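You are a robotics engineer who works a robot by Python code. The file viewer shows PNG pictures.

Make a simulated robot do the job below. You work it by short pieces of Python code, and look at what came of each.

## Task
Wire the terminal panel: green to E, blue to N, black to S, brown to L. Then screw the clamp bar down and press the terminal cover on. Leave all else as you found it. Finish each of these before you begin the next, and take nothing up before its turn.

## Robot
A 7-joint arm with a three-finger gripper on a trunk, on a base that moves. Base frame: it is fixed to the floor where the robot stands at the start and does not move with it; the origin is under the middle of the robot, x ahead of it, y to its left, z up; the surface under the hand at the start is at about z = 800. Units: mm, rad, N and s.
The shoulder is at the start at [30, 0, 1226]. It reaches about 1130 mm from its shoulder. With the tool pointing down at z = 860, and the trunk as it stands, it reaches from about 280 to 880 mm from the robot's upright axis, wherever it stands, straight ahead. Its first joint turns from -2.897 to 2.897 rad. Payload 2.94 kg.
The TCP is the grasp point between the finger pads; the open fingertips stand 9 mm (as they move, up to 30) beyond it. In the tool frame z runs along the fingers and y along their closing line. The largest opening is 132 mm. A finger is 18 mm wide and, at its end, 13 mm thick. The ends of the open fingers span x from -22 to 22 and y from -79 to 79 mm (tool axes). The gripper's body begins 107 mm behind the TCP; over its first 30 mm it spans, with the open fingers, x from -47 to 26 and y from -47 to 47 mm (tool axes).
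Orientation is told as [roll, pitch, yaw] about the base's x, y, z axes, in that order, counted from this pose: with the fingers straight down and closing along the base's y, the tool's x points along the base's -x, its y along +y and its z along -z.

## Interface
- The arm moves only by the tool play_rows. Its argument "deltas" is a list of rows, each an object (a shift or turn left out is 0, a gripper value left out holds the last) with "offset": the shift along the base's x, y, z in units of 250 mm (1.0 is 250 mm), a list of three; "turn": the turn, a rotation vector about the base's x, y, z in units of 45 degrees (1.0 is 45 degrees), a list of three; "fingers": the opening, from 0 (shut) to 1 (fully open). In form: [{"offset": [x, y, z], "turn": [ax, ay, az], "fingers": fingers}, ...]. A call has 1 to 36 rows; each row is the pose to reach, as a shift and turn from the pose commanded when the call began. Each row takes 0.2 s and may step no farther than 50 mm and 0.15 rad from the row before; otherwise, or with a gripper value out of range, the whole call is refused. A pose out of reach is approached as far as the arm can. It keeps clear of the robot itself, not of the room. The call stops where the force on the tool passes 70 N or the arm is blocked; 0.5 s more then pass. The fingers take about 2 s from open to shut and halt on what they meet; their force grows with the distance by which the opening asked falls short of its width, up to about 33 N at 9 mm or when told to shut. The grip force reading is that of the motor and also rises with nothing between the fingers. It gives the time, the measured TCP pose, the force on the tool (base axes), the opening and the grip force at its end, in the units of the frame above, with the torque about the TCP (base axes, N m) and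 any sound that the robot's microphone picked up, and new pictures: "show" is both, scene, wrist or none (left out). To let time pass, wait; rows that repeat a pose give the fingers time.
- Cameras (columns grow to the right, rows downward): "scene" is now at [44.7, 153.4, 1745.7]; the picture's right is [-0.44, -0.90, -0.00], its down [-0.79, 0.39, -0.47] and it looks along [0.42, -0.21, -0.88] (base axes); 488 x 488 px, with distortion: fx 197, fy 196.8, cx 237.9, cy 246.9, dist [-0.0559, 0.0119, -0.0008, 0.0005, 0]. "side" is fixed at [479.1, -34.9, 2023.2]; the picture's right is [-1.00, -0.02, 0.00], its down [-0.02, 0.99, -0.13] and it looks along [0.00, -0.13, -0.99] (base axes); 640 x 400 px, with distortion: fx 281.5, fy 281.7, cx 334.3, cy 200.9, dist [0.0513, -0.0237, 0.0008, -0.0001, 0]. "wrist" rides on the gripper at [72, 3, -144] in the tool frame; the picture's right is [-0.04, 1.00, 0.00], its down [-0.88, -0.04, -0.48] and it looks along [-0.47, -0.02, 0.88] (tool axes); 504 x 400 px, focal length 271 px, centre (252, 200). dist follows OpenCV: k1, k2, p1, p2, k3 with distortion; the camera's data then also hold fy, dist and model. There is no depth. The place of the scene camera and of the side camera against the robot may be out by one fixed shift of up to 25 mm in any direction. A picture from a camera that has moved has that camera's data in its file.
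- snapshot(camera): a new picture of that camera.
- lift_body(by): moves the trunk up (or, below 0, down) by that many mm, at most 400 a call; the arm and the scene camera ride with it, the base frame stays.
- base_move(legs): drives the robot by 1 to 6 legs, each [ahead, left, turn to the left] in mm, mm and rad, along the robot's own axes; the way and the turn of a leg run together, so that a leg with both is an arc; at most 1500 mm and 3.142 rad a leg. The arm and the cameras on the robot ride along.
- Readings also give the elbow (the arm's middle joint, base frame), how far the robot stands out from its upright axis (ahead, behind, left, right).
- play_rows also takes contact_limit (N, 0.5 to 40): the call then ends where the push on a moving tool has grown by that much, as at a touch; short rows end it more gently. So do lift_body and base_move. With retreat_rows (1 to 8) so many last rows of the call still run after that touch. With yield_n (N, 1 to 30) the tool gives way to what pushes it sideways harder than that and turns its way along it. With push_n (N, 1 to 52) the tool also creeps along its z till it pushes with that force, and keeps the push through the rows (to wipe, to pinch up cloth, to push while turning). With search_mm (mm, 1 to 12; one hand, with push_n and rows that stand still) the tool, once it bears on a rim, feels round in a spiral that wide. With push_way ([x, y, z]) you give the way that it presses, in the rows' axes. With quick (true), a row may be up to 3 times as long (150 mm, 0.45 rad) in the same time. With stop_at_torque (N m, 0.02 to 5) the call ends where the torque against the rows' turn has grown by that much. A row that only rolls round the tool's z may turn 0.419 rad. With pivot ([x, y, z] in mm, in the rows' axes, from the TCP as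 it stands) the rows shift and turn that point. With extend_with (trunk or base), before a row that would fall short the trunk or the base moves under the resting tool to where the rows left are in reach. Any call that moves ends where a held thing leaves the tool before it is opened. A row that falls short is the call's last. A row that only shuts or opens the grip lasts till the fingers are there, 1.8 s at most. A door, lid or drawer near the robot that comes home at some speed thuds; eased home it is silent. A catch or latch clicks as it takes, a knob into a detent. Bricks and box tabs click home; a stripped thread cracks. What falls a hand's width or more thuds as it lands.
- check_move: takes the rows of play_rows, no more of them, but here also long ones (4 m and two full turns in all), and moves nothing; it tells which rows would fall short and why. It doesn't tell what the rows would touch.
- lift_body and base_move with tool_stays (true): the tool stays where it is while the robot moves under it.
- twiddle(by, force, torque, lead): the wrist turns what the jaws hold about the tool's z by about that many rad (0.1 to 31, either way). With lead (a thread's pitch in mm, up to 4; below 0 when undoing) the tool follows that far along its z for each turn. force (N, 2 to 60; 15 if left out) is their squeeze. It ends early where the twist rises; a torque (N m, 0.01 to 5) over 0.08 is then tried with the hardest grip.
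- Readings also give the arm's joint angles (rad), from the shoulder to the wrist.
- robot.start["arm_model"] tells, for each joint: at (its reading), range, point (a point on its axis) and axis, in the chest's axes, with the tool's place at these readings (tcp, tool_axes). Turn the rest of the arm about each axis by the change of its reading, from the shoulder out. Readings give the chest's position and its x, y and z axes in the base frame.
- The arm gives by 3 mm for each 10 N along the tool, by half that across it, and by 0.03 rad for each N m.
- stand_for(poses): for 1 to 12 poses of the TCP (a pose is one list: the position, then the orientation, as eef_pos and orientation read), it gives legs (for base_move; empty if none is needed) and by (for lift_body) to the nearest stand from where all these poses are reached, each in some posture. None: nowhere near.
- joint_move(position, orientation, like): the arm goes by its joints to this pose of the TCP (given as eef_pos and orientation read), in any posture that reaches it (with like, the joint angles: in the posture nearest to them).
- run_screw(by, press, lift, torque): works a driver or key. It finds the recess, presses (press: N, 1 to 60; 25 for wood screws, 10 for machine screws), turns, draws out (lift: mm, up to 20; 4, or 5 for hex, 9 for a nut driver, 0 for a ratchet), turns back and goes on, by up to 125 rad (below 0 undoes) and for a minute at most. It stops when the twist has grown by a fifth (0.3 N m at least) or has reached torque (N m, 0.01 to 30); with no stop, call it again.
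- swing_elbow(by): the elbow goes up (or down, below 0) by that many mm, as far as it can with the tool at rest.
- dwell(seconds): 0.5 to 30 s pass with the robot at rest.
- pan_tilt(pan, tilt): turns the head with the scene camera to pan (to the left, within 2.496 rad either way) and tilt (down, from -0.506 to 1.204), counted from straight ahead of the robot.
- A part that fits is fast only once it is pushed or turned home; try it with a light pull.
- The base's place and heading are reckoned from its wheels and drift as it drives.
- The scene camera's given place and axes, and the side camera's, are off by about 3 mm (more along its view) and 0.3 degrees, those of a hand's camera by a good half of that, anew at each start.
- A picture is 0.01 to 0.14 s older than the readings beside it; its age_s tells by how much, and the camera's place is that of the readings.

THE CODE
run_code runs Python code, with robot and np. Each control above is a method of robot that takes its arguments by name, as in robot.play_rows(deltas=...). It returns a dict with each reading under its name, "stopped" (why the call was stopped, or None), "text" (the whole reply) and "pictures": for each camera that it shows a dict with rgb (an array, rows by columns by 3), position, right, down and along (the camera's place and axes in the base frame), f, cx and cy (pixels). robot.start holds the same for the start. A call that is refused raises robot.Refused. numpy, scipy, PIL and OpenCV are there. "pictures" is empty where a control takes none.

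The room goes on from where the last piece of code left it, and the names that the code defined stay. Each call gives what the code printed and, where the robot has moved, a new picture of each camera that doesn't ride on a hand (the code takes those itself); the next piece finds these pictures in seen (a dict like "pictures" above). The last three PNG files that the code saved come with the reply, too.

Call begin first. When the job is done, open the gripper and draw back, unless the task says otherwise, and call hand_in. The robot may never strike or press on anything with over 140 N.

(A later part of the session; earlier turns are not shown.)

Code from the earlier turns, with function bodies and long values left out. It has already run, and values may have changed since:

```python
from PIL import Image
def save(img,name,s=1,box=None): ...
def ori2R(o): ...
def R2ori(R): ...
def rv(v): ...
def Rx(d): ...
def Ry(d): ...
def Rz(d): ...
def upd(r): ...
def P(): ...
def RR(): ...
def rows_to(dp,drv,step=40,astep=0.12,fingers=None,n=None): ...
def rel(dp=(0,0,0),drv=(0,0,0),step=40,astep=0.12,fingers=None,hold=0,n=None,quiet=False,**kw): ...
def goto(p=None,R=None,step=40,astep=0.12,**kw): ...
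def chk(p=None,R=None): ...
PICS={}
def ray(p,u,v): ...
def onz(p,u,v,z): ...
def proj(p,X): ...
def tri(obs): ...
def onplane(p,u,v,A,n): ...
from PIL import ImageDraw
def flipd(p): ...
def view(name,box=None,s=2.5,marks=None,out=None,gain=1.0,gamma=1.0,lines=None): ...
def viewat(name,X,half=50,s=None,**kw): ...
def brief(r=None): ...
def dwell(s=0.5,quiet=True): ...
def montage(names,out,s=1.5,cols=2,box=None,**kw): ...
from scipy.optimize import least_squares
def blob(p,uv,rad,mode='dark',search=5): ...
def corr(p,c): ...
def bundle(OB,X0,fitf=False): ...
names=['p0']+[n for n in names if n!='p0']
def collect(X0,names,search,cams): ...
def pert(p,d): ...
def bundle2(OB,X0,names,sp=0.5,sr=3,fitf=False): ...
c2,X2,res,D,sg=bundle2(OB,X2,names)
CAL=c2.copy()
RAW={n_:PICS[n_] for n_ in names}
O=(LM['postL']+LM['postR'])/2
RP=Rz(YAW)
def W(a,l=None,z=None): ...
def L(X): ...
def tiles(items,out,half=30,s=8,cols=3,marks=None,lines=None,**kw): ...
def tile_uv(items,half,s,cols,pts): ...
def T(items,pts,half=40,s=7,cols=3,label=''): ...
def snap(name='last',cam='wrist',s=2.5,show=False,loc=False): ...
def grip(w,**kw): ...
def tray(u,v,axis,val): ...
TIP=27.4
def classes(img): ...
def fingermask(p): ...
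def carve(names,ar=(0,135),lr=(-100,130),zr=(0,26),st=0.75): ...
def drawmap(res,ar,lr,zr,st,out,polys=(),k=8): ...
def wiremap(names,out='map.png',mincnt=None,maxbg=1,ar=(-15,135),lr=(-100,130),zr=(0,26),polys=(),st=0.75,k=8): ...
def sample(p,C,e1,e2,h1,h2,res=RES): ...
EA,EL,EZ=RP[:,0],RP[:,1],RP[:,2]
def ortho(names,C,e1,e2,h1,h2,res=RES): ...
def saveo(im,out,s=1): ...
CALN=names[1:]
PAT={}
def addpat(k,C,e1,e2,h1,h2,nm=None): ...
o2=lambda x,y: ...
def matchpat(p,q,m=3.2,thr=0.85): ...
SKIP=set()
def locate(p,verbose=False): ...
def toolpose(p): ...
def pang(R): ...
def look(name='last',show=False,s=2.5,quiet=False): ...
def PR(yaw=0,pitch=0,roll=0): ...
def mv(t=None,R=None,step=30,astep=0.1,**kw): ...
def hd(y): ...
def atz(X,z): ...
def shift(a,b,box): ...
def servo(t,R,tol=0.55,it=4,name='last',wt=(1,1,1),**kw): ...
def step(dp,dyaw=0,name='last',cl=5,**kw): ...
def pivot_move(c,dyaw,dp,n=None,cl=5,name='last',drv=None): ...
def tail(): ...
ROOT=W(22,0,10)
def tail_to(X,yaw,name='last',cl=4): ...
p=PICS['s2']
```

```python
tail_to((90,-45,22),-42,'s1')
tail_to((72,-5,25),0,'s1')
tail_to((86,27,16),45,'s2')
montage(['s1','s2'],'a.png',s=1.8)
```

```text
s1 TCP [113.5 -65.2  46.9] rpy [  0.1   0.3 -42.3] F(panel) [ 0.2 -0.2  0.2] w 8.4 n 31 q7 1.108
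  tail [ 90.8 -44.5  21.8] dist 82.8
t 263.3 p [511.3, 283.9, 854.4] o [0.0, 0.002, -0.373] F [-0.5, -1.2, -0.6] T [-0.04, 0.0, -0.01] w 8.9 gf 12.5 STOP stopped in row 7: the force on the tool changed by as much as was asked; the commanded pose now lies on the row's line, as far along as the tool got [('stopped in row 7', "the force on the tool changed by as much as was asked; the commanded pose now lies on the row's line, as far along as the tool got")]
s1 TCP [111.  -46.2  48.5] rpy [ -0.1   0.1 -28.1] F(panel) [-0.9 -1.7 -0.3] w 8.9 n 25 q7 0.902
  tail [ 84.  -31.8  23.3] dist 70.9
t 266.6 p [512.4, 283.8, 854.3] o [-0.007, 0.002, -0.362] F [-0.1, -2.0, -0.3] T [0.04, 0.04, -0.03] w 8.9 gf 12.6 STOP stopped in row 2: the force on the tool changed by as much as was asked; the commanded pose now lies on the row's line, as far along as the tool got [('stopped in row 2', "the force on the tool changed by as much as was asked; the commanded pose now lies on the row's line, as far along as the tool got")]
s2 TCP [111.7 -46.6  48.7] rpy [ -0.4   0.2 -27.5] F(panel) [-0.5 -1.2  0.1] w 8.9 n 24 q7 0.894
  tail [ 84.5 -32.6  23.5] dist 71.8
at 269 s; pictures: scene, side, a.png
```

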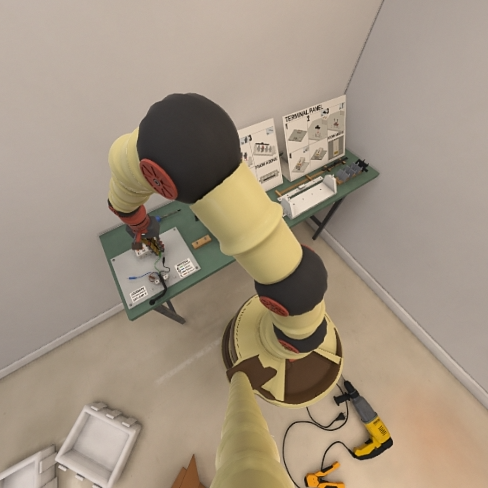

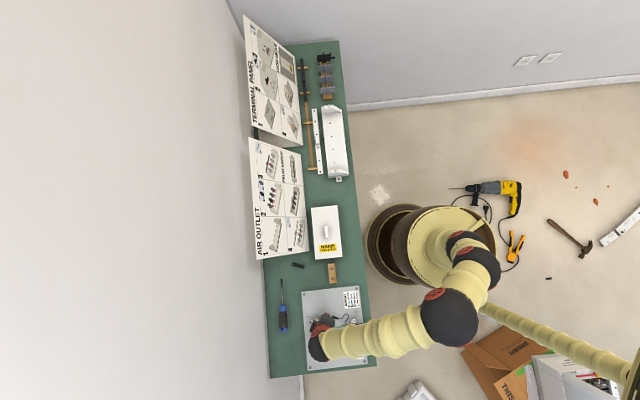

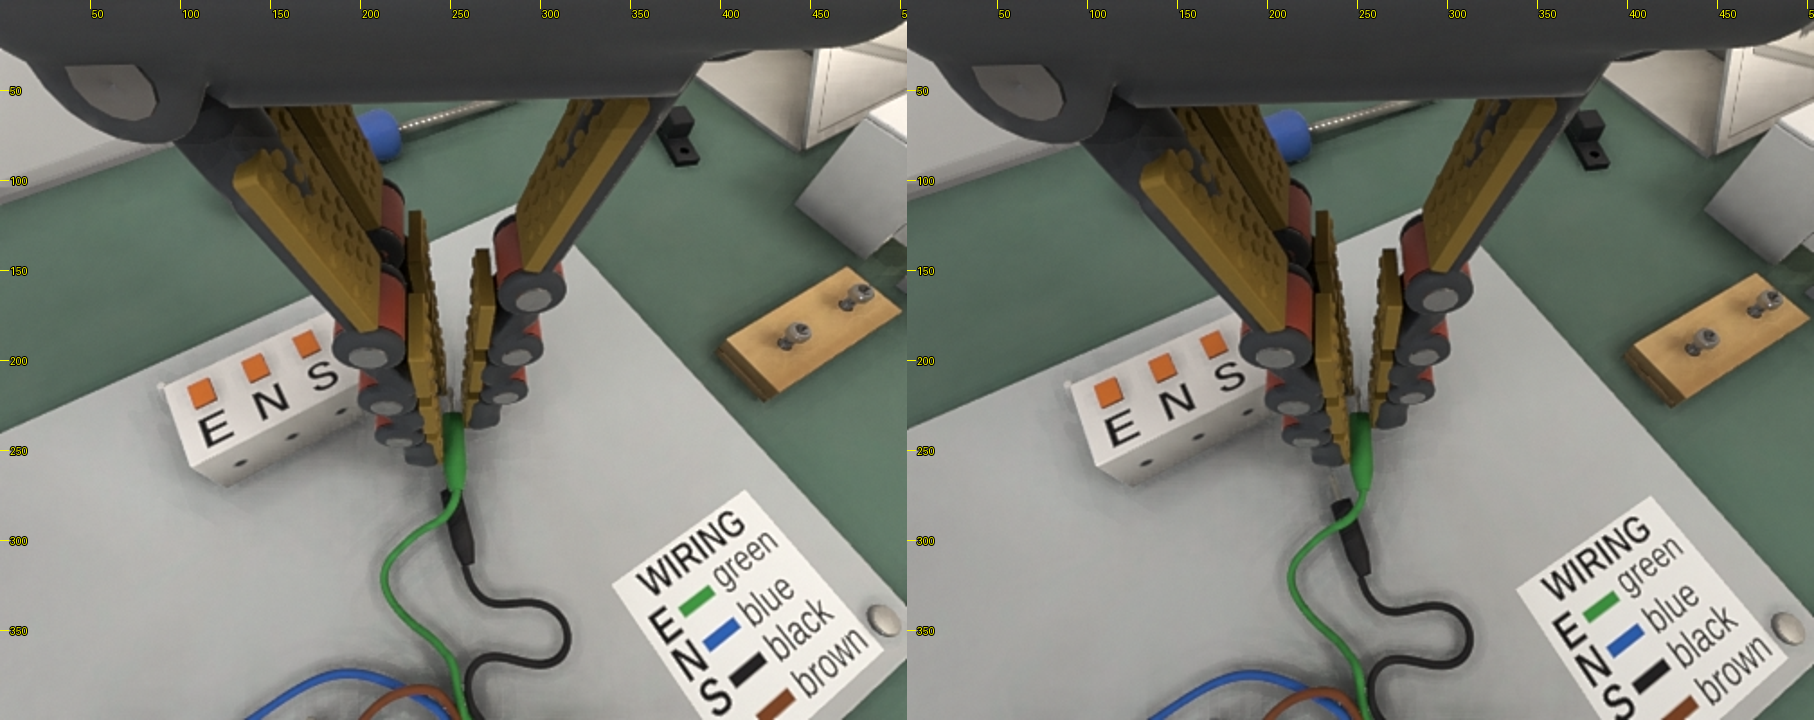

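```python
step(RP@np.array([-4,-4,0]),name='s1')
tail_to((82,-34,42),-27,'s1')
tail_to((88,0,42),5,'s1')
tail_to((88,35,40),45,'s2')
montage(['s1','s2'],'a.png',s=1.8)
```

```text
s1 TCP [107.2 -50.9  47.6] rpy [ -0.4   0.2 -27.4] F(panel) [ 0.8 -0.  -0.1] w 8.6 gf 12.0 n 25
s1 TCP [109.6 -46.4  67.6] rpy [ -0.5   0.2 -27. ] F(panel) [-0.3 -0.5  0.2] w 8.6 n 25 q7 0.887
  tail [ 82.2 -32.7  42.4] dist 75.8
s1 TCP [118.5   2.5  68.3] rpy [-0.3  0.4  4.7] F(panel) [ 0.  -0.   0.4] w 8.6 n 2 q7 0.403
  tail [87.9 -0.2 43.2] dist 73.8
s2 TCP [109.1  57.   64.3] rpy [-0.1  0.3 45. ] F(panel) [ 0.4 -0.1  0.1] w 8.6 n 26 q7 -0.209
  tail [87.5 35.3 39.2] dist 79.9
at 289 s; pictures: scene, side, a.png
```

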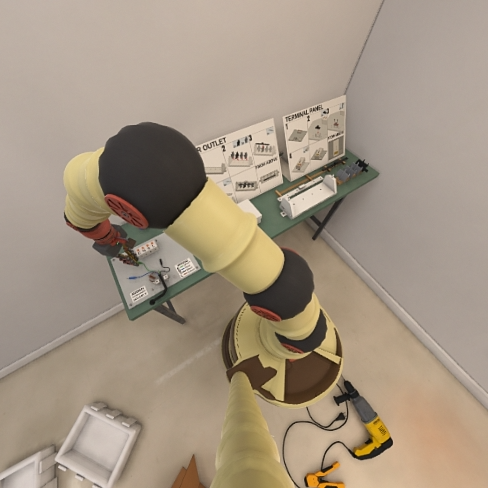

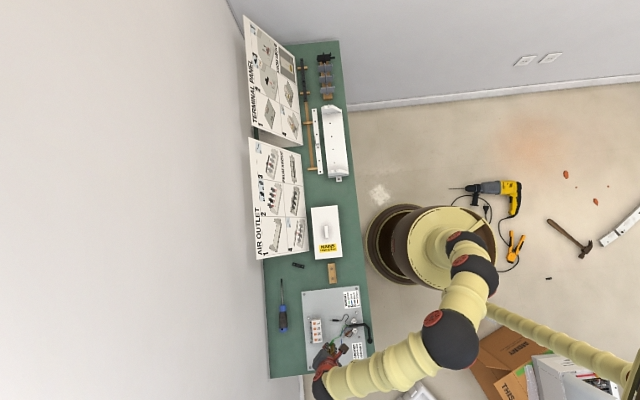

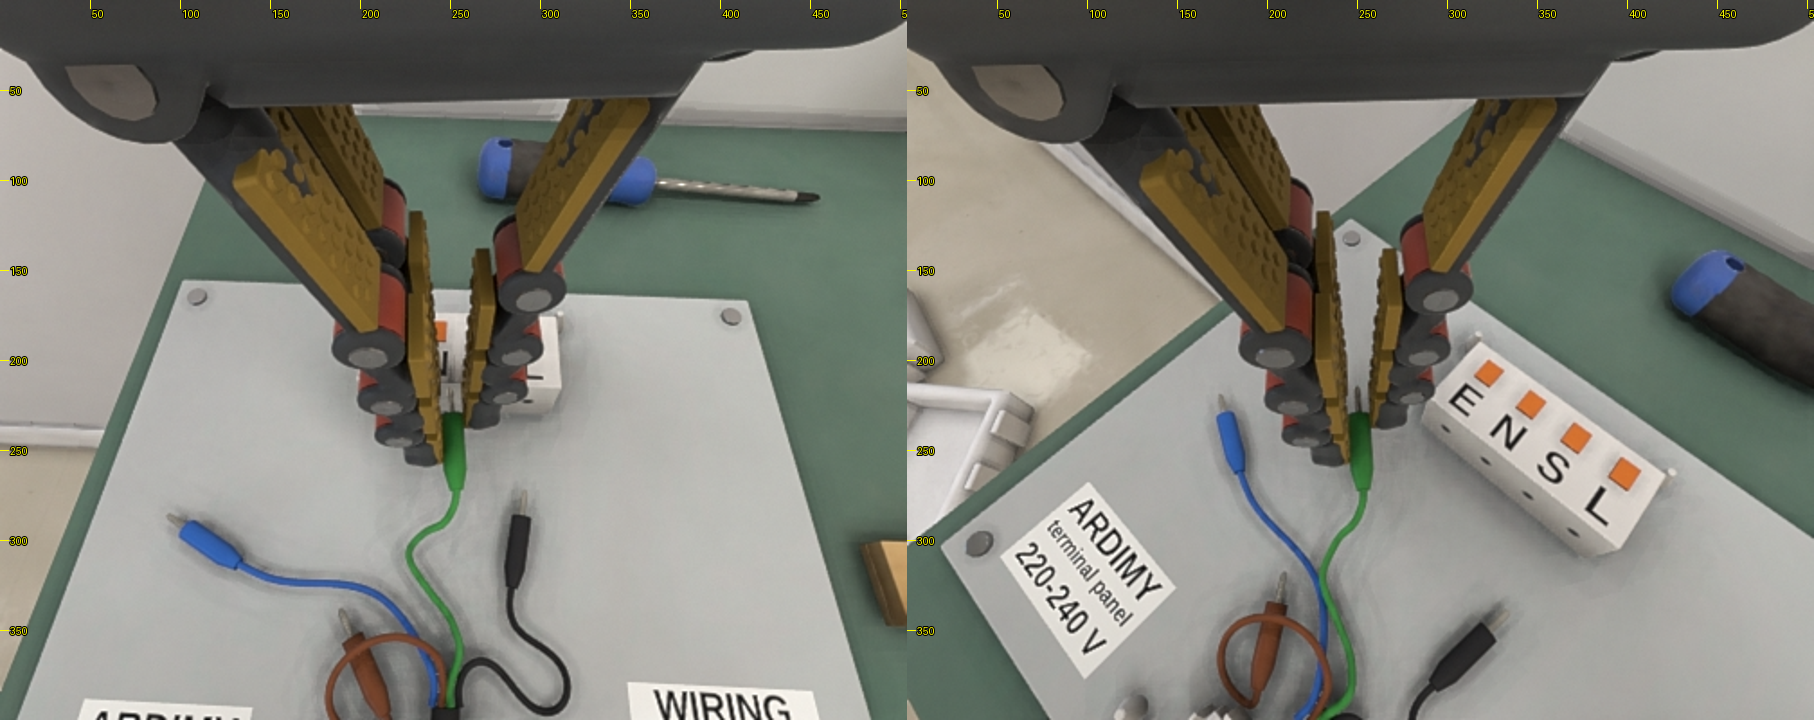

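```python
tail_to((97,53,25),42,'s1')
tail_to((98,54,5.2),42,'s1')
grip(14);dwell(1.0);look('s2')
montage(['s1','s2'],'a.png',s=3.5,box=(130,170,370,400))
```

```text
s1 TCP [120.1  73.   50.7] rpy [ 0.1  0.2 42.4] F(panel) [ 0.  -0.3 -0.1] w 8.6 n 20 q7 -0.157
  tail [97.5 52.4 25.5] dist 93.2
s1 TCP [120.6  73.5  30. ] rpy [ 0.1  0.4 41.9] F(panel) [-0.4 -0.5 -0.2] w 8.6 n 20 q7 -0.148
  tail [97.8 53.   4.9] dist 92.6
t 302.4 p [506.0, 404.5, 836.0] o [0.001, 0.007, 0.852] F [0.5, 0.0, 0.3] T [0.02, -0.01, -0.01] w 13.7 gf 0.1  [('mean force', [-0.26, -0.14, -0.18])]
s2 TCP(panel) [120.69  73.9   30.16] rpy [ 0.13  0.46 41.95] n 21 rms 0.10 | read [120.   74.5  29.9]
at 305 s; pictures: scene, side, a.png
```

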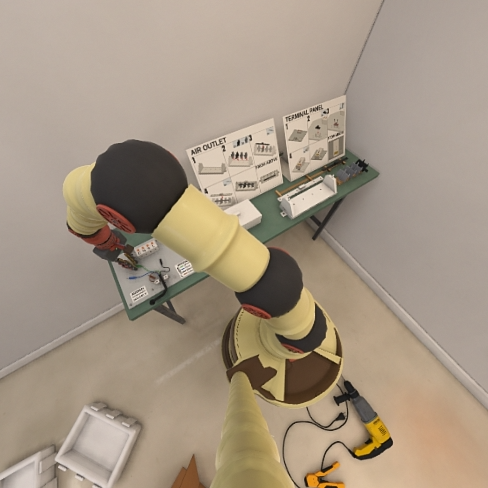

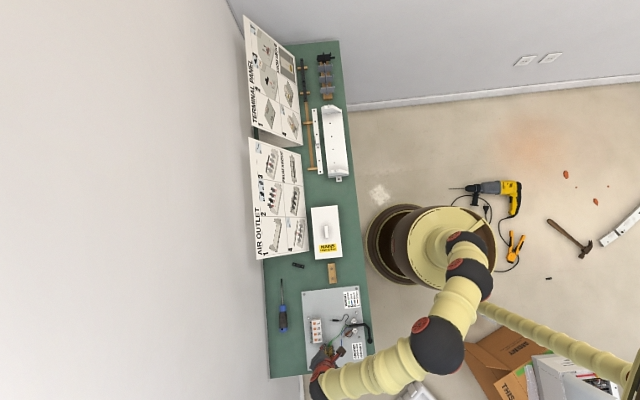

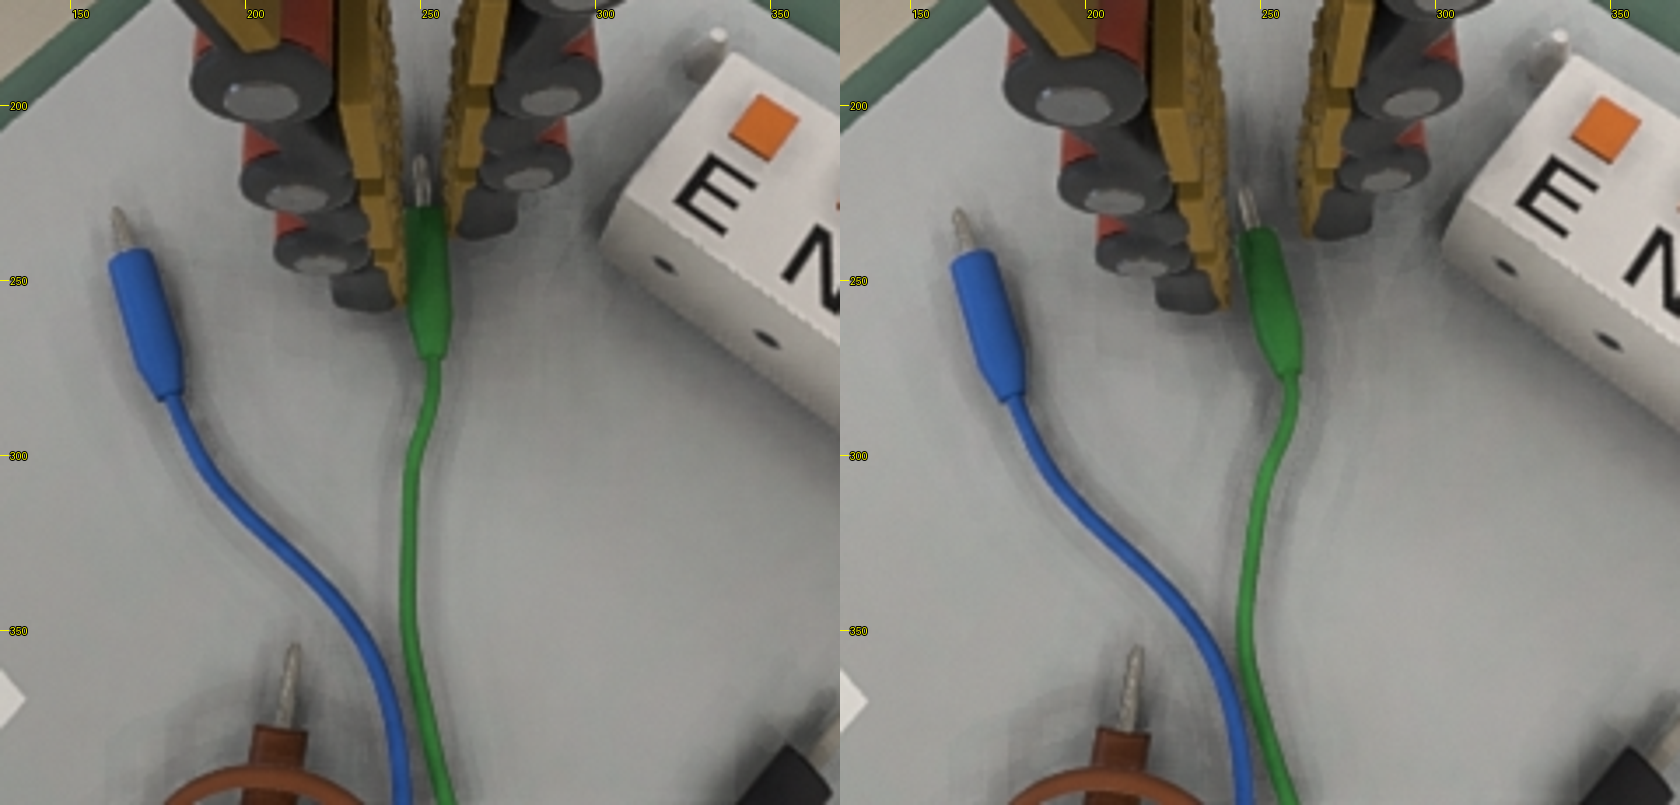

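```python
def member(img,col):
    f=img.astype(float)+1;r,g,b=f[...,0],f[...,1],f[...,2];s=r+g+b
    if col=='green': m=(g-(r+b)/2)/45
    elif col=='blue': m=(b-r)/90
    elif col=='brown': m=(r-(g+b)/2)/45-np.clip((g-b)/30-0.8,0,2)
    else: m=(125-s/3)/75
    return m
FR=dict(r=4.0,Lc=20.0,L=27.0,rt=2.2)
def fdir(x): return RP@np.array([np.cos(x[3])*np.cos(x[4]),np.sin(x[3])*np.cos(x[4]),np.sin(x[4])])
def foutline(p,F,d,fr=None):
    fr=fr or FR
    e1=np.cross(d,[0,0,1.]);e1/=np.linalg.norm(e1);e2=np.cross(d,e1)
    th=np.linspace(0,2*np.pi,24,endpoint=False);ring=np.cos(th)[:,None]*e1+np.sin(th)[:,None]*e2
    pts=np.vstack([F+ring*fr['r'],F-d*fr['Lc']+ring*fr['r'],F-d*fr['L']+ring*fr['rt']])
    uv=proj(p,pts);from scipy.spatial import ConvexHull
    return uv[ConvexHull(uv).vertices]
def sdist(poly,q):
    a=poly;b=np.roll(poly,-1,0);e=b-a;n=np.stack([e[:,1],-e[:,0]],1);n/=np.linalg.norm(n,axis=1)[:,None]+1e-9
    return ((q[:,None,:]-a[None])*n[None]).sum(2).max(1)
def fitfer(nms,col,x0,zprior=(4.8,0.3),pprior=0.03,free=False,show='fit.png'):
    # x: front centre (panel a,l,z), heading, pitch
    x=np.array(x0,float);x_in=x.copy()
    for it,(band,soft) in enumerate([(8,2.5),(4,1.2),(2.5,0.6),(2.5,0.6)]):
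        data=[]
        for n_ in nms:
            p=PICS[n_];F=W(x[:3]);d=fdir(x);poly=foutline(p,F,d)
            lo=np.clip(np.floor(poly.min(0)-band-2).astype(int),0,[503,399]);hi=np.clip(np.ceil(poly.max(0)+band+2).astype(int),0,[503,399])
            vv,uu=np.mgrid[lo[1]:hi[1],lo[0]:hi[0]];q=np.stack([uu.ravel(),vv.ravel()],1)
            sd=sdist(poly,q+0.5);m=member(p['rgb'][lo[1]:hi[1],lo[0]:hi[0]],col).ravel()
            inn=np.percentile(m[sd<-1],50);outv=np.percentile(m[sd>1.5],40)
            m=np.clip((m-outv)/(max(inn-outv,0.2)*0.85),0,1)
            keep=np.abs(sd)<band
            tl=proj(p,F-d*(FR['L']+1.5));keep&=np.linalg.norm(q+0.5-tl,axis=1)>3.5
            data.append((p,q[keep]+0.5,m[keep]))
        def f(y):
            fr=dict(FR)
            if free: fr.update(r=y[5],Lc=y[6],L=y[7],rt=y[8])
            out=[(1/(1+np.exp(sdist(foutline(p,W(y[:3]),fdir(y),fr),q)/soft*1.7))-m)/0.3 for p,q,m in data]
            return np.concatenate(out+[[(y[2]-zprior[0])/zprior[1],y[4]/pprior]])
        y0=np.r_[x[:5],[FR[k] for k in('r','Lc','L','rt')]] if free else x
        s=least_squares(f,y0,loss='soft_l1',f_scale=1,x_scale=[1,1,1,.03,.03]+[1]*(len(y0)-5),diff_step=None,max_nfev=30)
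        x=s.x[:5]
    print(col,'front',x[:3].round(2),'heading %.1f pitch %.1f'%tuple(np.degrees(x[3:5])),s.x[5:].round(2),'cost %.2f'%(s.cost/len(s.fun)))
    if show:
        F=W(x[:3]);d=fdir(x);ims=[]
        for n_ in nms:
            p=PICS[n_];u,v=proj(p,F-d*8).astype(int);box=(u-45,v-45,u+45,v+45)
            im=view(n_,box,6,out='/tmp/x.bmp',marks=[F+d*11],gamma=0.8);poly=(foutline(p,F,d)-box[:2])*6
            ImageDraw.Draw(im).line([tuple(a) for a in np.vstack([poly,poly[:1]])],fill=(255,0,255));ims.append(im)
        M=Image.new('RGB',(540*min(3,len(ims)),540*((len(ims)+2)//3)))
        for i,im in enumerate(ims): M.paste(im,(540*(i%3),540*(i//3)))
        M.save(show)
    return x
xk=fitfer(['p2','q1','q2','q3','r4','r6'],'black',[65.6,-74.9,5,np.radians(-64),0],zprior=(4.8,3),pprior=0.3,free=True,show='a.png')
rel([0,0,25],step=8,quiet=True);grip(40)
goto(W(100,55,70),PR(50),quiet=True);dwell();look('v1')
goto(W(105,65,70),PR(110),quiet=True);dwell();look('v2')
goto(W(105,65,70),PR(-5),quiet=True);dwell();look('v3')
xg=fitfer(['v1','v2','v3'],'green',[114,70,5,np.radians(54),0],zprior=(4.8,3),pprior=0.3,show='b.png')
```

```text
black front [ 65.87 -75.     3.04] heading -64.7 pitch 0.4 [ 4.5  20.08 28.23  2.34] cost 0.17
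t 310.5 p [506.1, 405.2, 861.1] o [-0.003, 0.004, 0.852] F [0.8, 0.1, 0.3] T [-0.01, 0.01, 0.03] w 39.7 gf 0.1  [('mean force', [0.19, 0.13, 0.35])]
v1 TCP(panel) [99.75 54.81 70.01] rpy [ 2.000e-02 -1.200e-01  4.961e+01] n 23 rms 0.04 | read [100.6  55.1  70.1]
v2 TCP(panel) [105.27  63.16  70.57] rpy [3.1000e-01 1.0000e-02 1.1033e+02] n 11 rms 0.16 | read [105.6  64.3  69.7]
v3 TCP(panel) [104.2   64.87  69.96] rpy [-0.48  0.3  -5.27] n 8 rms 0.03 | read [105.2  65.4  70.4]
green front [106.68  37.25   3.97] heading 57.5 pitch -179.6 [] cost 0.51
at 325 s; pictures: scene, side, a.png, b.png
```

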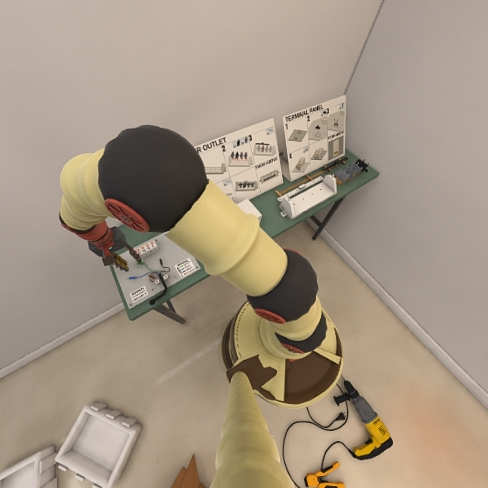

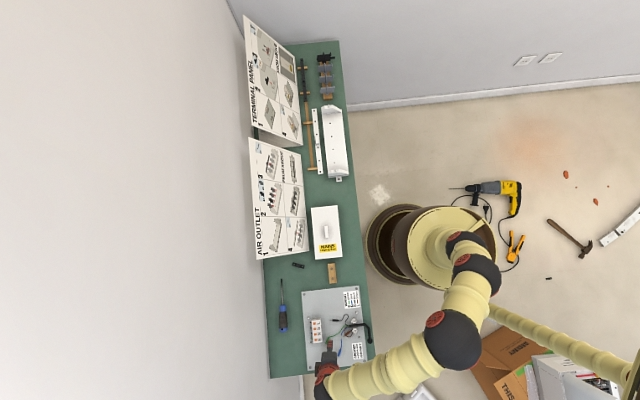

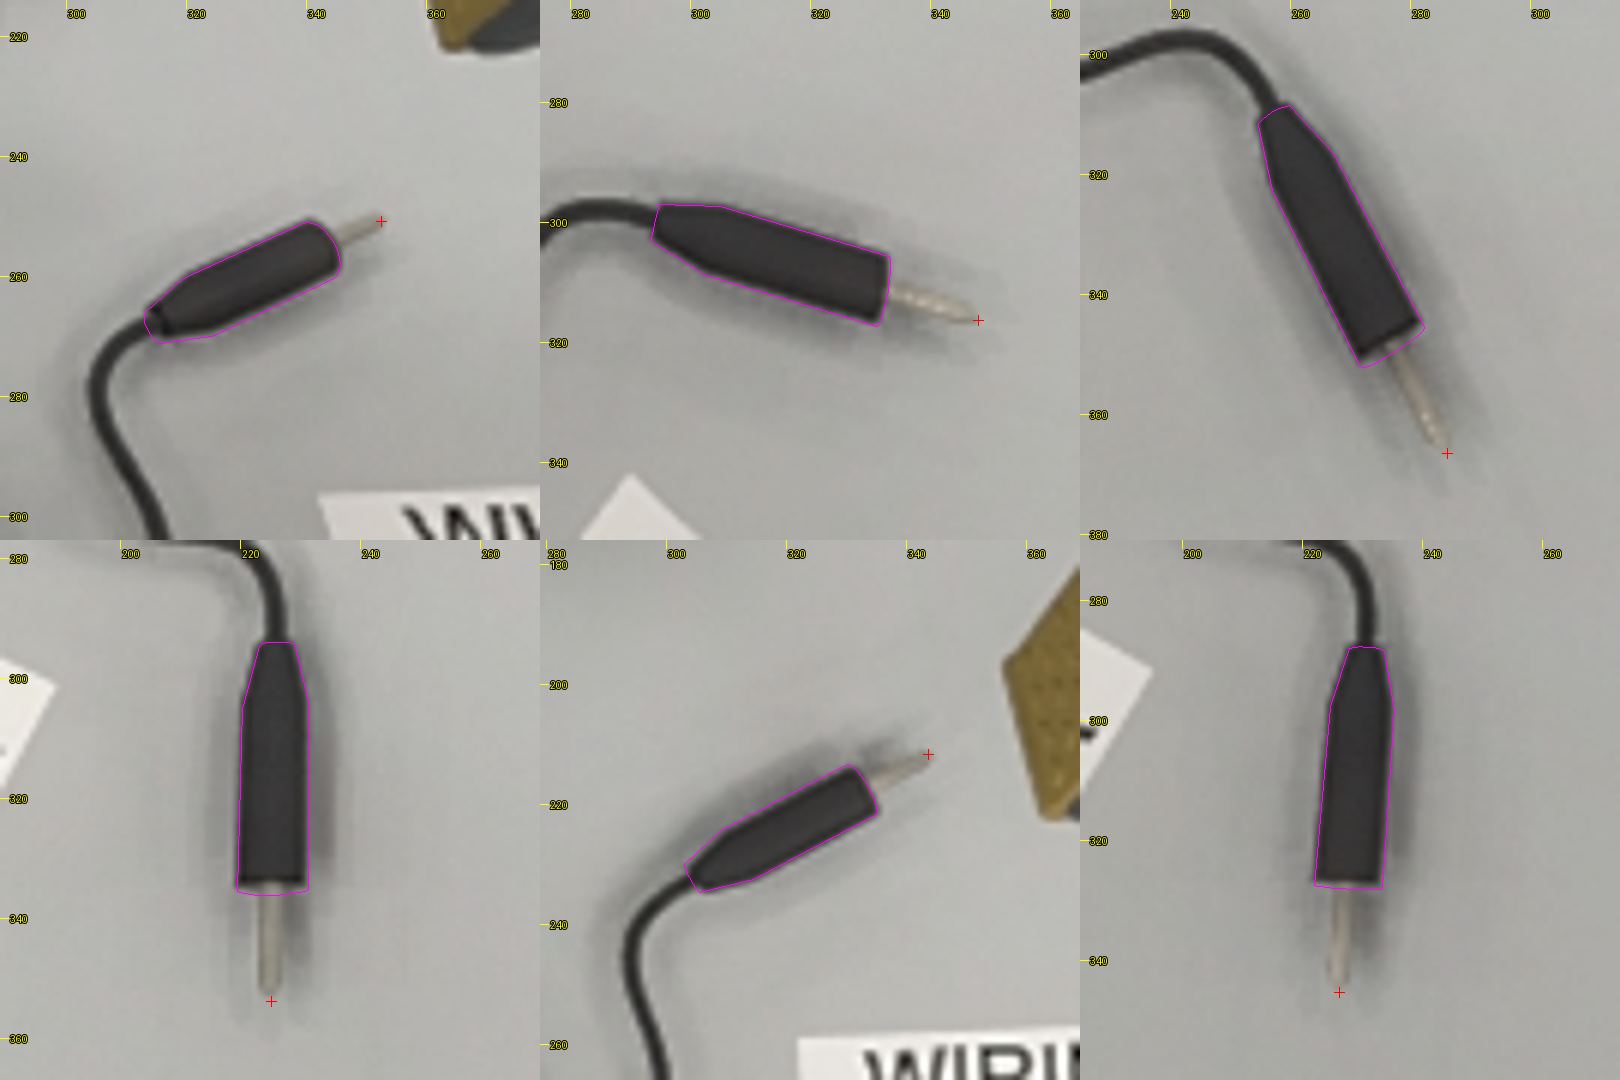

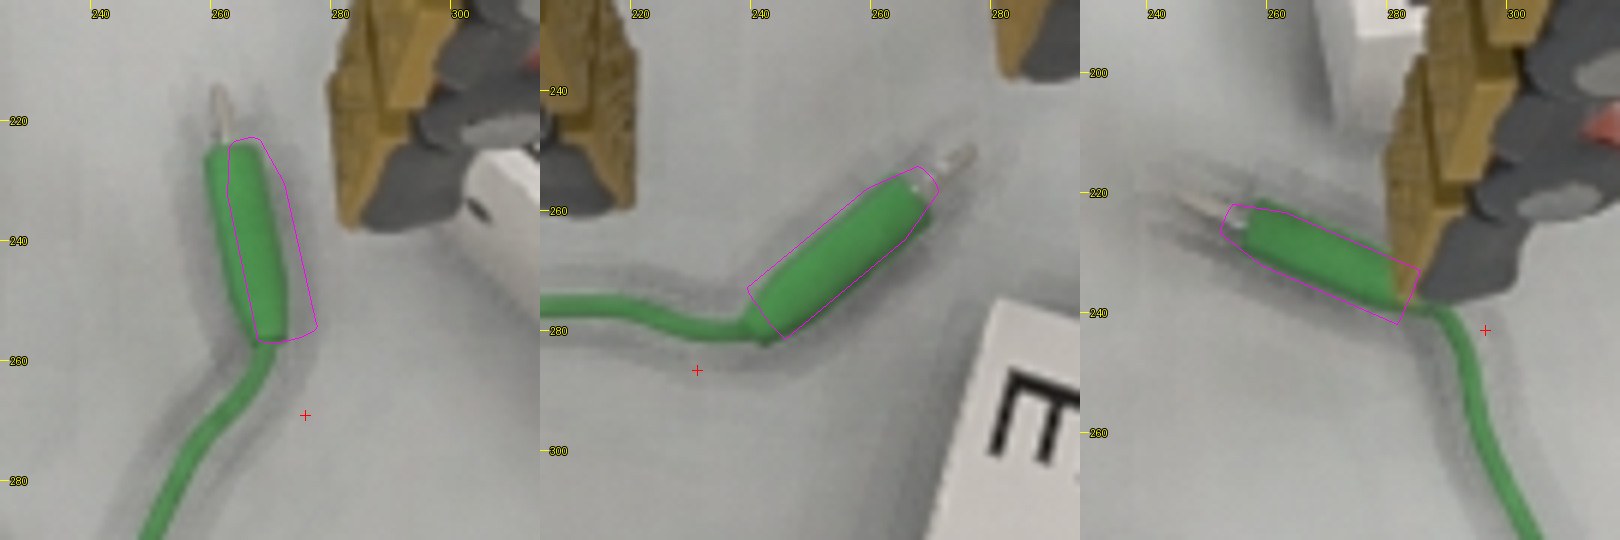

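```python
goto(W(95,40,75),PR(40),quiet=True);dwell();look('v1');dwell(4);look('v2');dwell(4);look('v3')
montage(['v1','v2','v3'],'a.png',s=2.4,box=(150,160,400,400),cols=3)
```

```text
v1 TCP(panel) [93.23 38.73 74.87] rpy [ 0.2  -0.05 40.09] n 21 rms 0.05 | read [93.6 40.2 75. ]
v2 TCP(panel) [93.25 38.73 74.88] rpy [ 0.2  -0.05 40.09] n 21 rms 0.05 | read [93.6 40.2 75. ]
v3 TCP(panel) [93.24 38.73 74.88] rpy [ 0.2  -0.05 40.09] n 21 rms 0.05 | read [93.6 40.2 75. ]
at 342 s; pictures: scene, side, a.png
```

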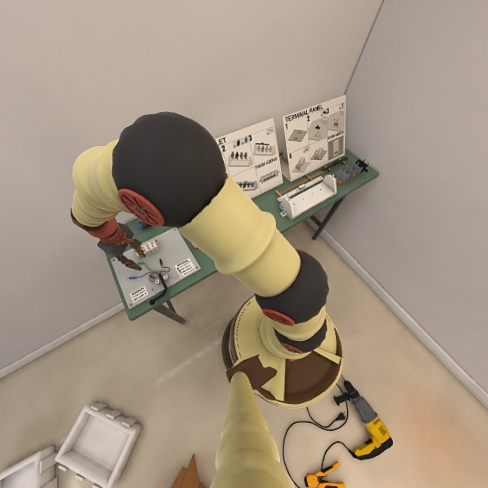

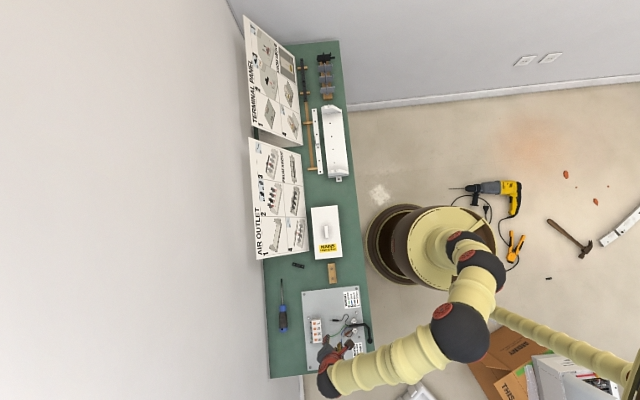

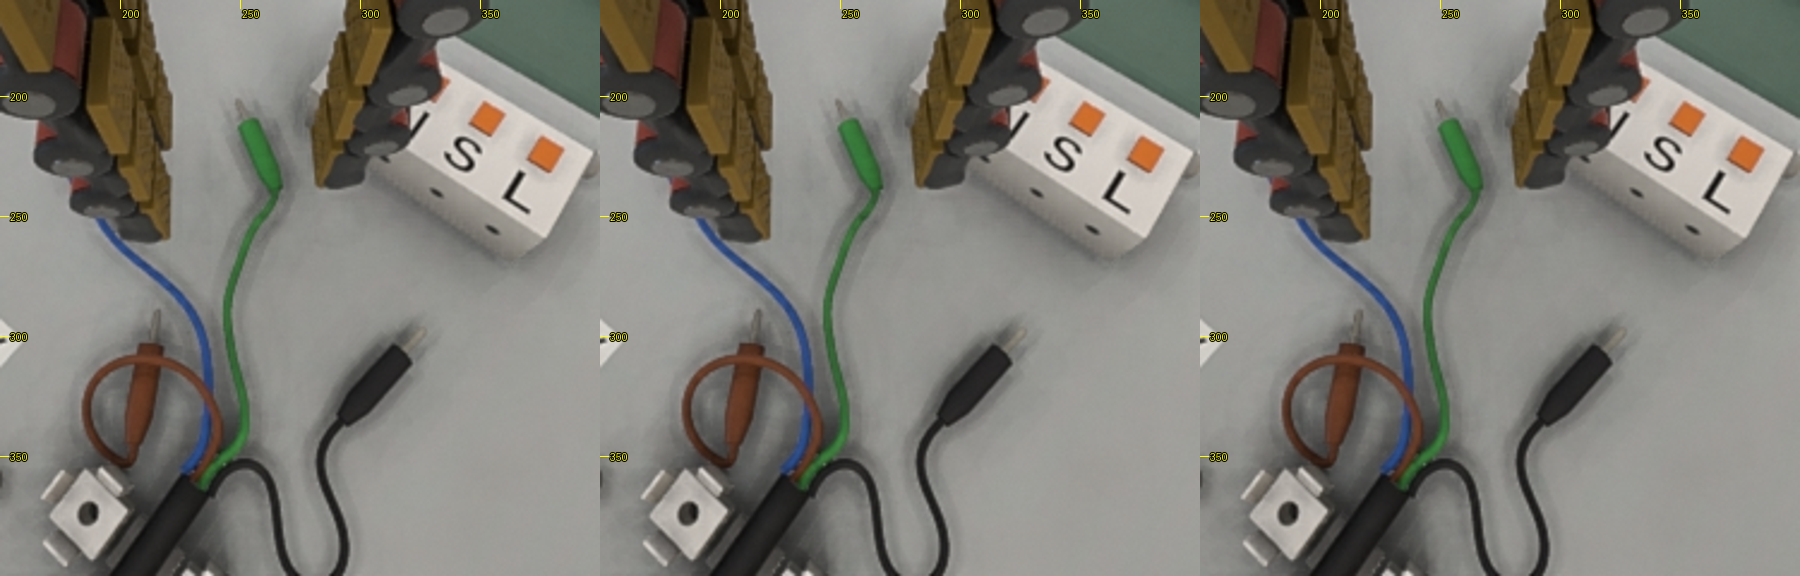

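```python
def guess(n_,fr,ta,z=4.5):
    a=L(onz(PICS[n_],*fr,O[2]+z));b=L(onz(PICS[n_],*ta,O[2]+z));d=a-b
    print('guess',a.round(1),'len %.1f head %.1f'%(np.linalg.norm(d),np.degrees(np.arctan2(d[1],d[0]))))
    return [a[0],a[1],z,np.arctan2(d[1],d[0]),0]
FR.update(r=4.2,Lc=20,L=27.8,rt=2.3)
goto(W(105,50,70),PR(100),quiet=True);dwell();look('v2')
goto(W(105,50,60),PR(62),quiet=True);dwell();look('v1')
xg=fitfer(['v1','v2','v3'],'green',guess('v3',(253.3,210),(265,238.5)),zprior=(4.5,1),pprior=0.1,show='b.png')
# plate edges
im=ortho(CALN,W(80,0,0),-EL,-EA,165,135,0.25);g=im[...,0]-im[...,1]
def edge(prof,x):
    a,b=np.median(prof[:8]),np.median(prof[-8:]);m=(prof-a)/(b-a);return x[0]+(x[1]-x[0])*((1-m).sum()-0.5)
ls=-(np.arange(im.shape[1])-660)*0.25;as_=80-(np.arange(im.shape[0])-540)*0.25;R_=im[...,0]
for nm,sel in(('left',abs(ls-149)<4),('right',abs(ls+149)<4)):
    print(nm,[round(edge(R_[abs(as_-a)<5][:,sel].mean(0),ls[sel]),2) for a in(-10,50,110,170)])
for nm,sel in(('far',abs(as_-204)<5),('near',abs(as_+36)<4)):
    print(nm,[round(edge(R_[sel][:,abs(ls-l)<5].mean(1),as_[sel]),2) for l in(-120,-80,80,120)])
```

```text
v2 TCP(panel) [104.58  48.74  69.39] rpy [ 0.22 -0.11 99.88] n 13 rms 0.23 | read [104.7  48.6  69.6]
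v1 TCP(panel) [105.13  50.81  59.86] rpy [-0.13 -0.28 61.98] n 24 rms 0.05 | read [105.9  51.5  60.8]
guess [120.8  58.    4.5] len 28.0 head 57.8
green front [118.97  56.02   4.76] heading 60.7 pitch -5.0 [] cost 0.49
left [np.float64(149.14), np.float64(149.16), np.float64(149.1), np.float64(149.2)]
right [np.float64(-149.54), np.float64(-149.56), np.float64(-149.42), np.float64(-149.47)]
far [np.float64(202.18), np.float64(202.13), np.float64(201.94), np.float64(201.92)]
near [np.float64(-36.68), np.float64(-36.67), np.float64(-36.58), np.float64(-36.59)]
at 353 s; pictures: scene, side, b.png
```

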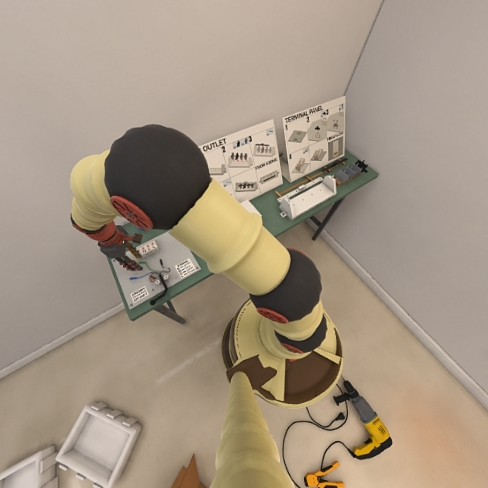

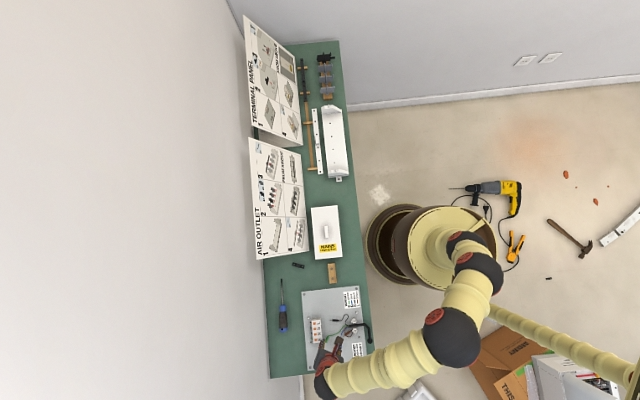

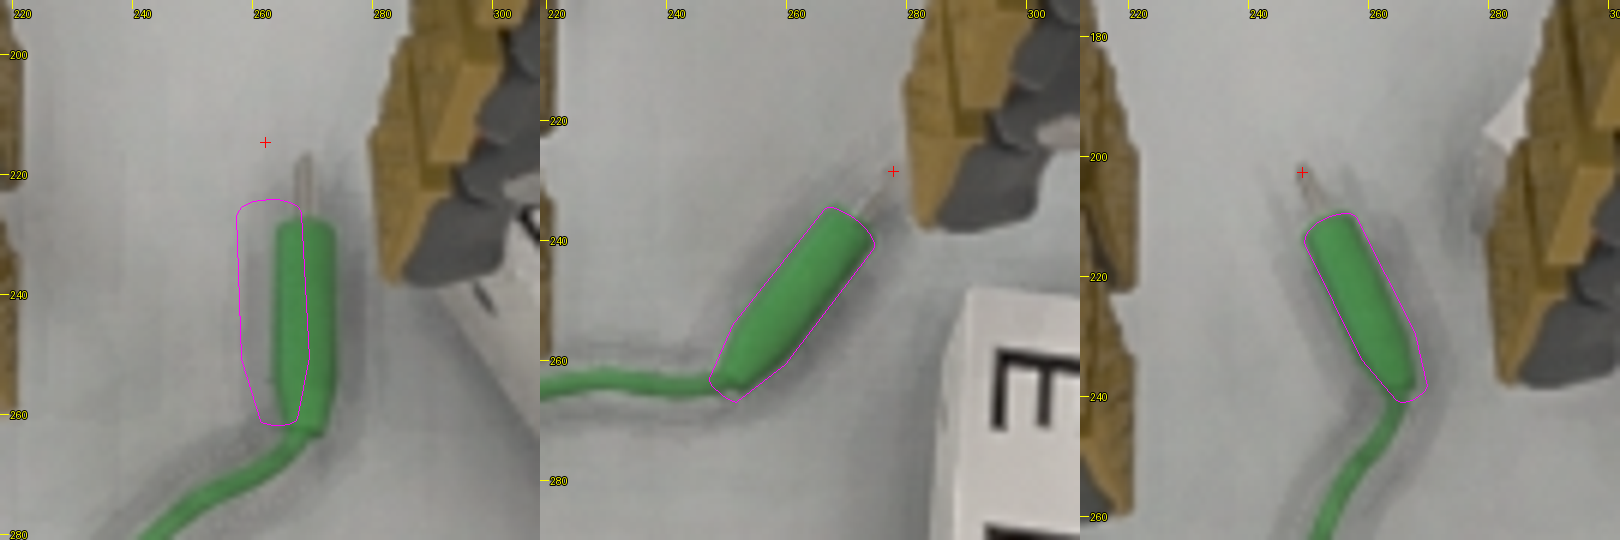

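```python
xg=fitfer(['v1'],'green',guess('v1',(268.7,229),(268.5,262)),zprior=(4.5,.1),pprior=0.01,show=None)
for i in range(5):
    rel(RP@np.array([0,6*(-1)**i,0]),step=1,quiet=True);dwell(0.5);look('v1',quiet=True)
    xg=fitfer(['v1'],'green',xg,zprior=(4.5,.1),pprior=0.01,show='b.png')
view('v1',s=2.5)
```

```text
guess [122.   52.3   4.5] len 26.1 head 57.6
green front [122.    51.88   4.47] heading 57.4 pitch 0.0 [] cost 0.08
green front [124.7   49.16   4.47] heading 50.9 pitch -0.0 [] cost 0.10
green front [126.49  47.44   4.47] heading 45.9 pitch -0.0 [] cost 0.08
green front [127.67  45.56   4.46] heading 41.5 pitch -0.0 [] cost 0.10
green front [128.84  44.07   4.46] heading 37.5 pitch -0.1 [] cost 0.17
green front [128.44  44.6    4.45] heading 34.3 pitch -0.0 [] cost 0.13
at 379 s; pictures: scene, side, b.png, v1.png
```

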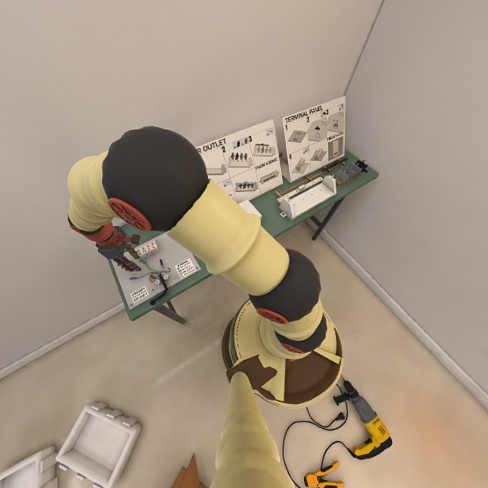

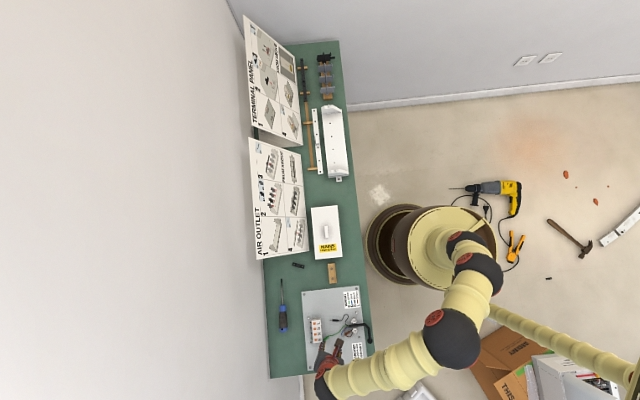

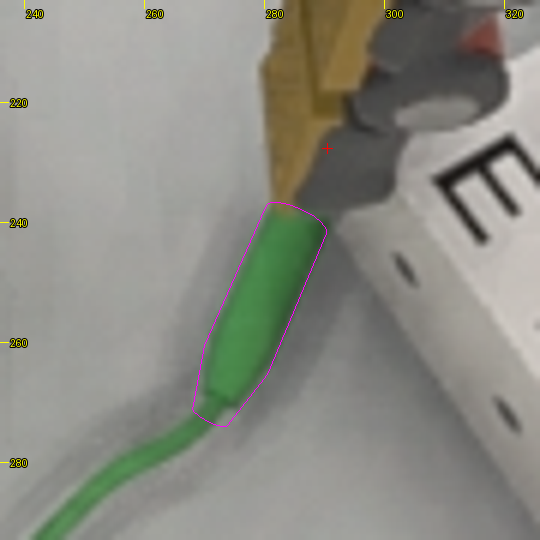

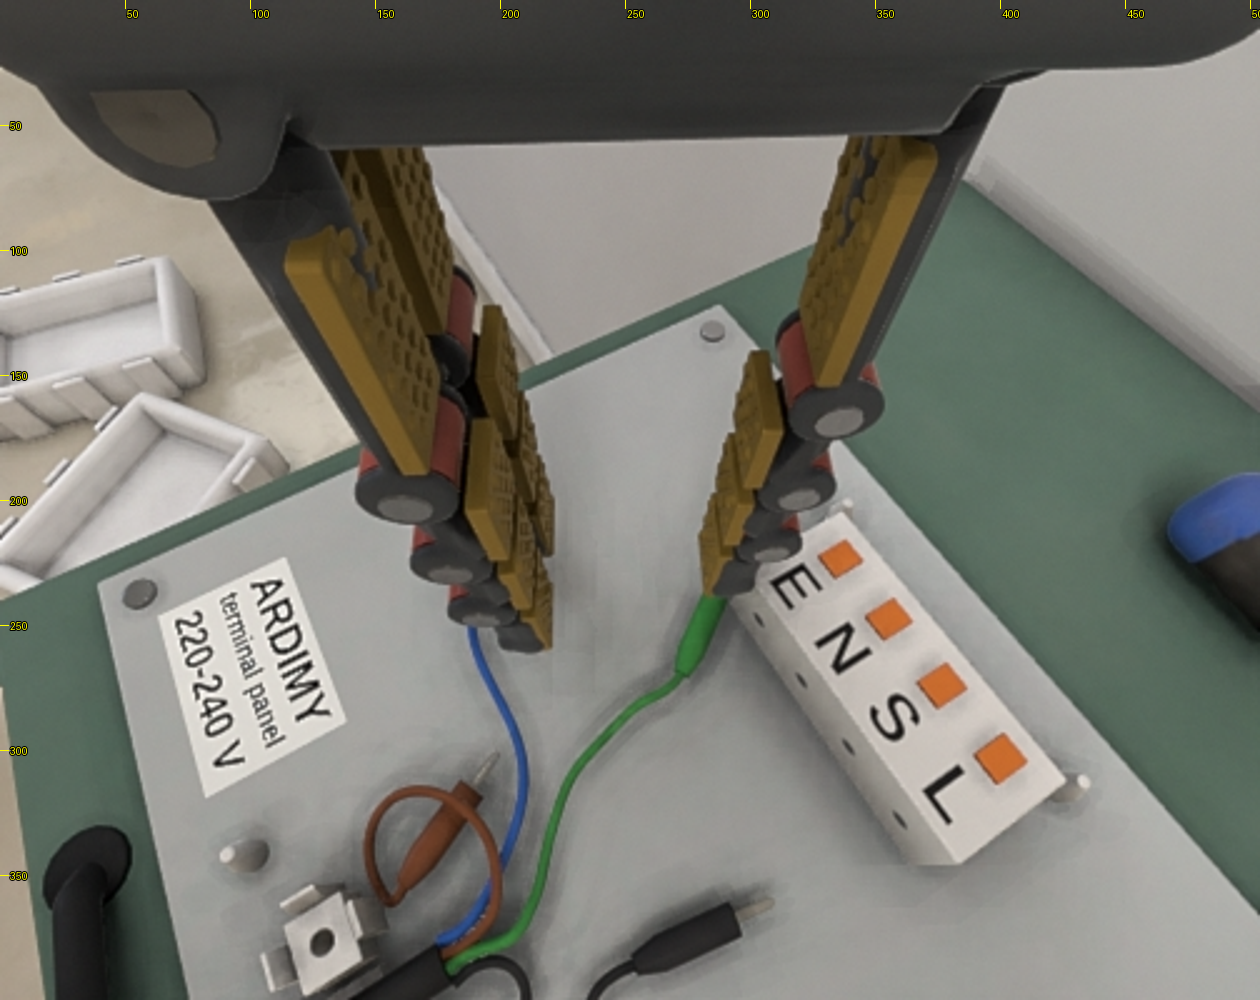

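```python
EDG=[]
for a in range(-20,200,20): EDG+= [(W(a,149.15,0),EL,EA),(W(a,-149.5,0),-EL,EA)]
for l in (-135,-110,-85,-62,62,85,110,135): EDG+=[(W(202.05,l,0),EA,EL),(W(-36.63,l,0),-EA,EL)]
def matchedge(p,C,n,t):
    if (p['position']-C)@n>-10 or (C-p['position'])@p['along']<50: return None
    im,ok=sample(p,C,n,t,5,4,0.25)
    if not ok.all(): return None
    a=im[:,:8].reshape(-1,3);b=im[:,-8:].reshape(-1,3);am,bm=a.mean(0),b.mean(0)
    if a.std(0).max()>6 or b.std(0).max()>9 or np.ptp(am)>18 or am.mean()<110 or bm[1]-bm[0]<12 or bm[0]>am[0]-30: return None
    m=(im[...,0].mean(0)-am[0])/(bm[0]-am[0]);return C+n*(-5+0.25*((1-m).sum()-0.5))
def locate(p,verbose=False):
    cur=p;d=np.zeros(6)
    for it in range(2):
        ob=[(k,q['C'],matchpat(cur,q,3.2 if it==0 else 1.6)) for k,q in PAT.items() if k not in SKIP];ob=[o for o in ob if o[2]]
        ed=[(C,n,t,matchedge(cur,C,n,t)) for C,n,t in EDG];ed=[(C,t,proj(cur,X)) for C,n,t,X in ed if X is not None]
        if len(ob)+len(ed)/2<2 or len(ob)<1: return dict(p,n=0,d=d,rms=0)
        Xs=np.array([o[1] for o in ob]);uv=np.array([o[2][0] for o in ob])
        sg=np.array([0.35 if o[0][0]=='c' or o[0].startswith('post') else 0.12 for o in ob])[:,None]
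        def f(d):
            q=pert(p,d);e=[]
            if ed:
                A=np.atleast_2d(proj(q,[x[0] for x in ed]));B=np.atleast_2d(proj(q,[x[0]+x[1] for x in ed]))-A;B/=np.linalg.norm(B,axis=1)[:,None]
                E=np.array([x[2] for x in ed])-A;e=(E[:,0]*B[:,1]-E[:,1]*B[:,0])/0.2
            return np.r_[((proj(q,Xs)-uv)/sg).ravel(),e,d/np.array([.7,.7,.7,2.5,2.5,2.5])]
        s=least_squares(f,d,loss='cauchy',f_scale=2.5) if it else least_squares(f,d,loss='soft_l1',f_scale=2);d=s.x;cur=pert(p,d)
    res=proj(cur,Xs)-uv
    cur['n']=(len(ob),len(ed));cur['d']=d;cur['rms']=float(np.median(np.linalg.norm(res,axis=1)));cur['used']=[o[0] for o in ob]
    if verbose: print([(o[0],r_.round(2).tolist()) for o,r_ in zip(ob,res)],(s.fun[2*len(ob):-6]*0.2).round(2))
    return cur
for n_,d in list(zip(names,D))[1:15:3]:
    q=locate(corr(RAW[n_],CAL),verbose=False);print(n_,q['n'],round(q['rms'],2),(toolpose(q)[0]-toolpose(PICS[n_])[0]).round(2))
def grasp_pose(x,tipz,ahead=22.8):
    y=np.degrees(x[3]);return atz(W(x[:3])-hd(y)*ahead,TIP+tipz),PR(y)
xg=np.array([129.5,42,4.4,np.radians(35),0])
grip(13)
look()
t,R=grasp_pose(xg,33);mv(t,R,quiet=True);dwell();look('v1')
view('v1',(170,150,340,320),6,out='a.png',gamma=0.8)
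```

```text
p1 (48, 27) 0.06 [ 0.06  0.14 -0.09]
q2 (33, 9) 0.06 [ 0.16 -0.02  0.1 ]
q5 (23, 17) 0.05 [ 0.08 -0.01  0.21]
r2 (23, 17) 0.08 [0.08 0.03 0.01]
r5 (23, 20) 0.05 [ 0.03 -0.06  0.13]
t 383.0 p [492.9, 385.0, 865.8] o [-0.001, -0.004, 1.201] F [0.0, 0.4, 0.8] T [0.0, 0.01, -0.03] w 12.7 gf 0.1  [('mean force', [0.1, -0.12, 0.04])]
last TCP(panel) [105.62  56.86  60.66] rpy [ 1.000e-02 -1.100e-01  6.199e+01] n (26, 15) rms 0.09 | read [104.7  56.7  59.7]
v1 TCP(panel) [110.    27.95  58.95] rpy [-0.17  0.11 34.93] n (18, 13) rms 0.05 | read [108.9  28.9  59.3]
at 388 s; pictures: scene, side, a.png
```

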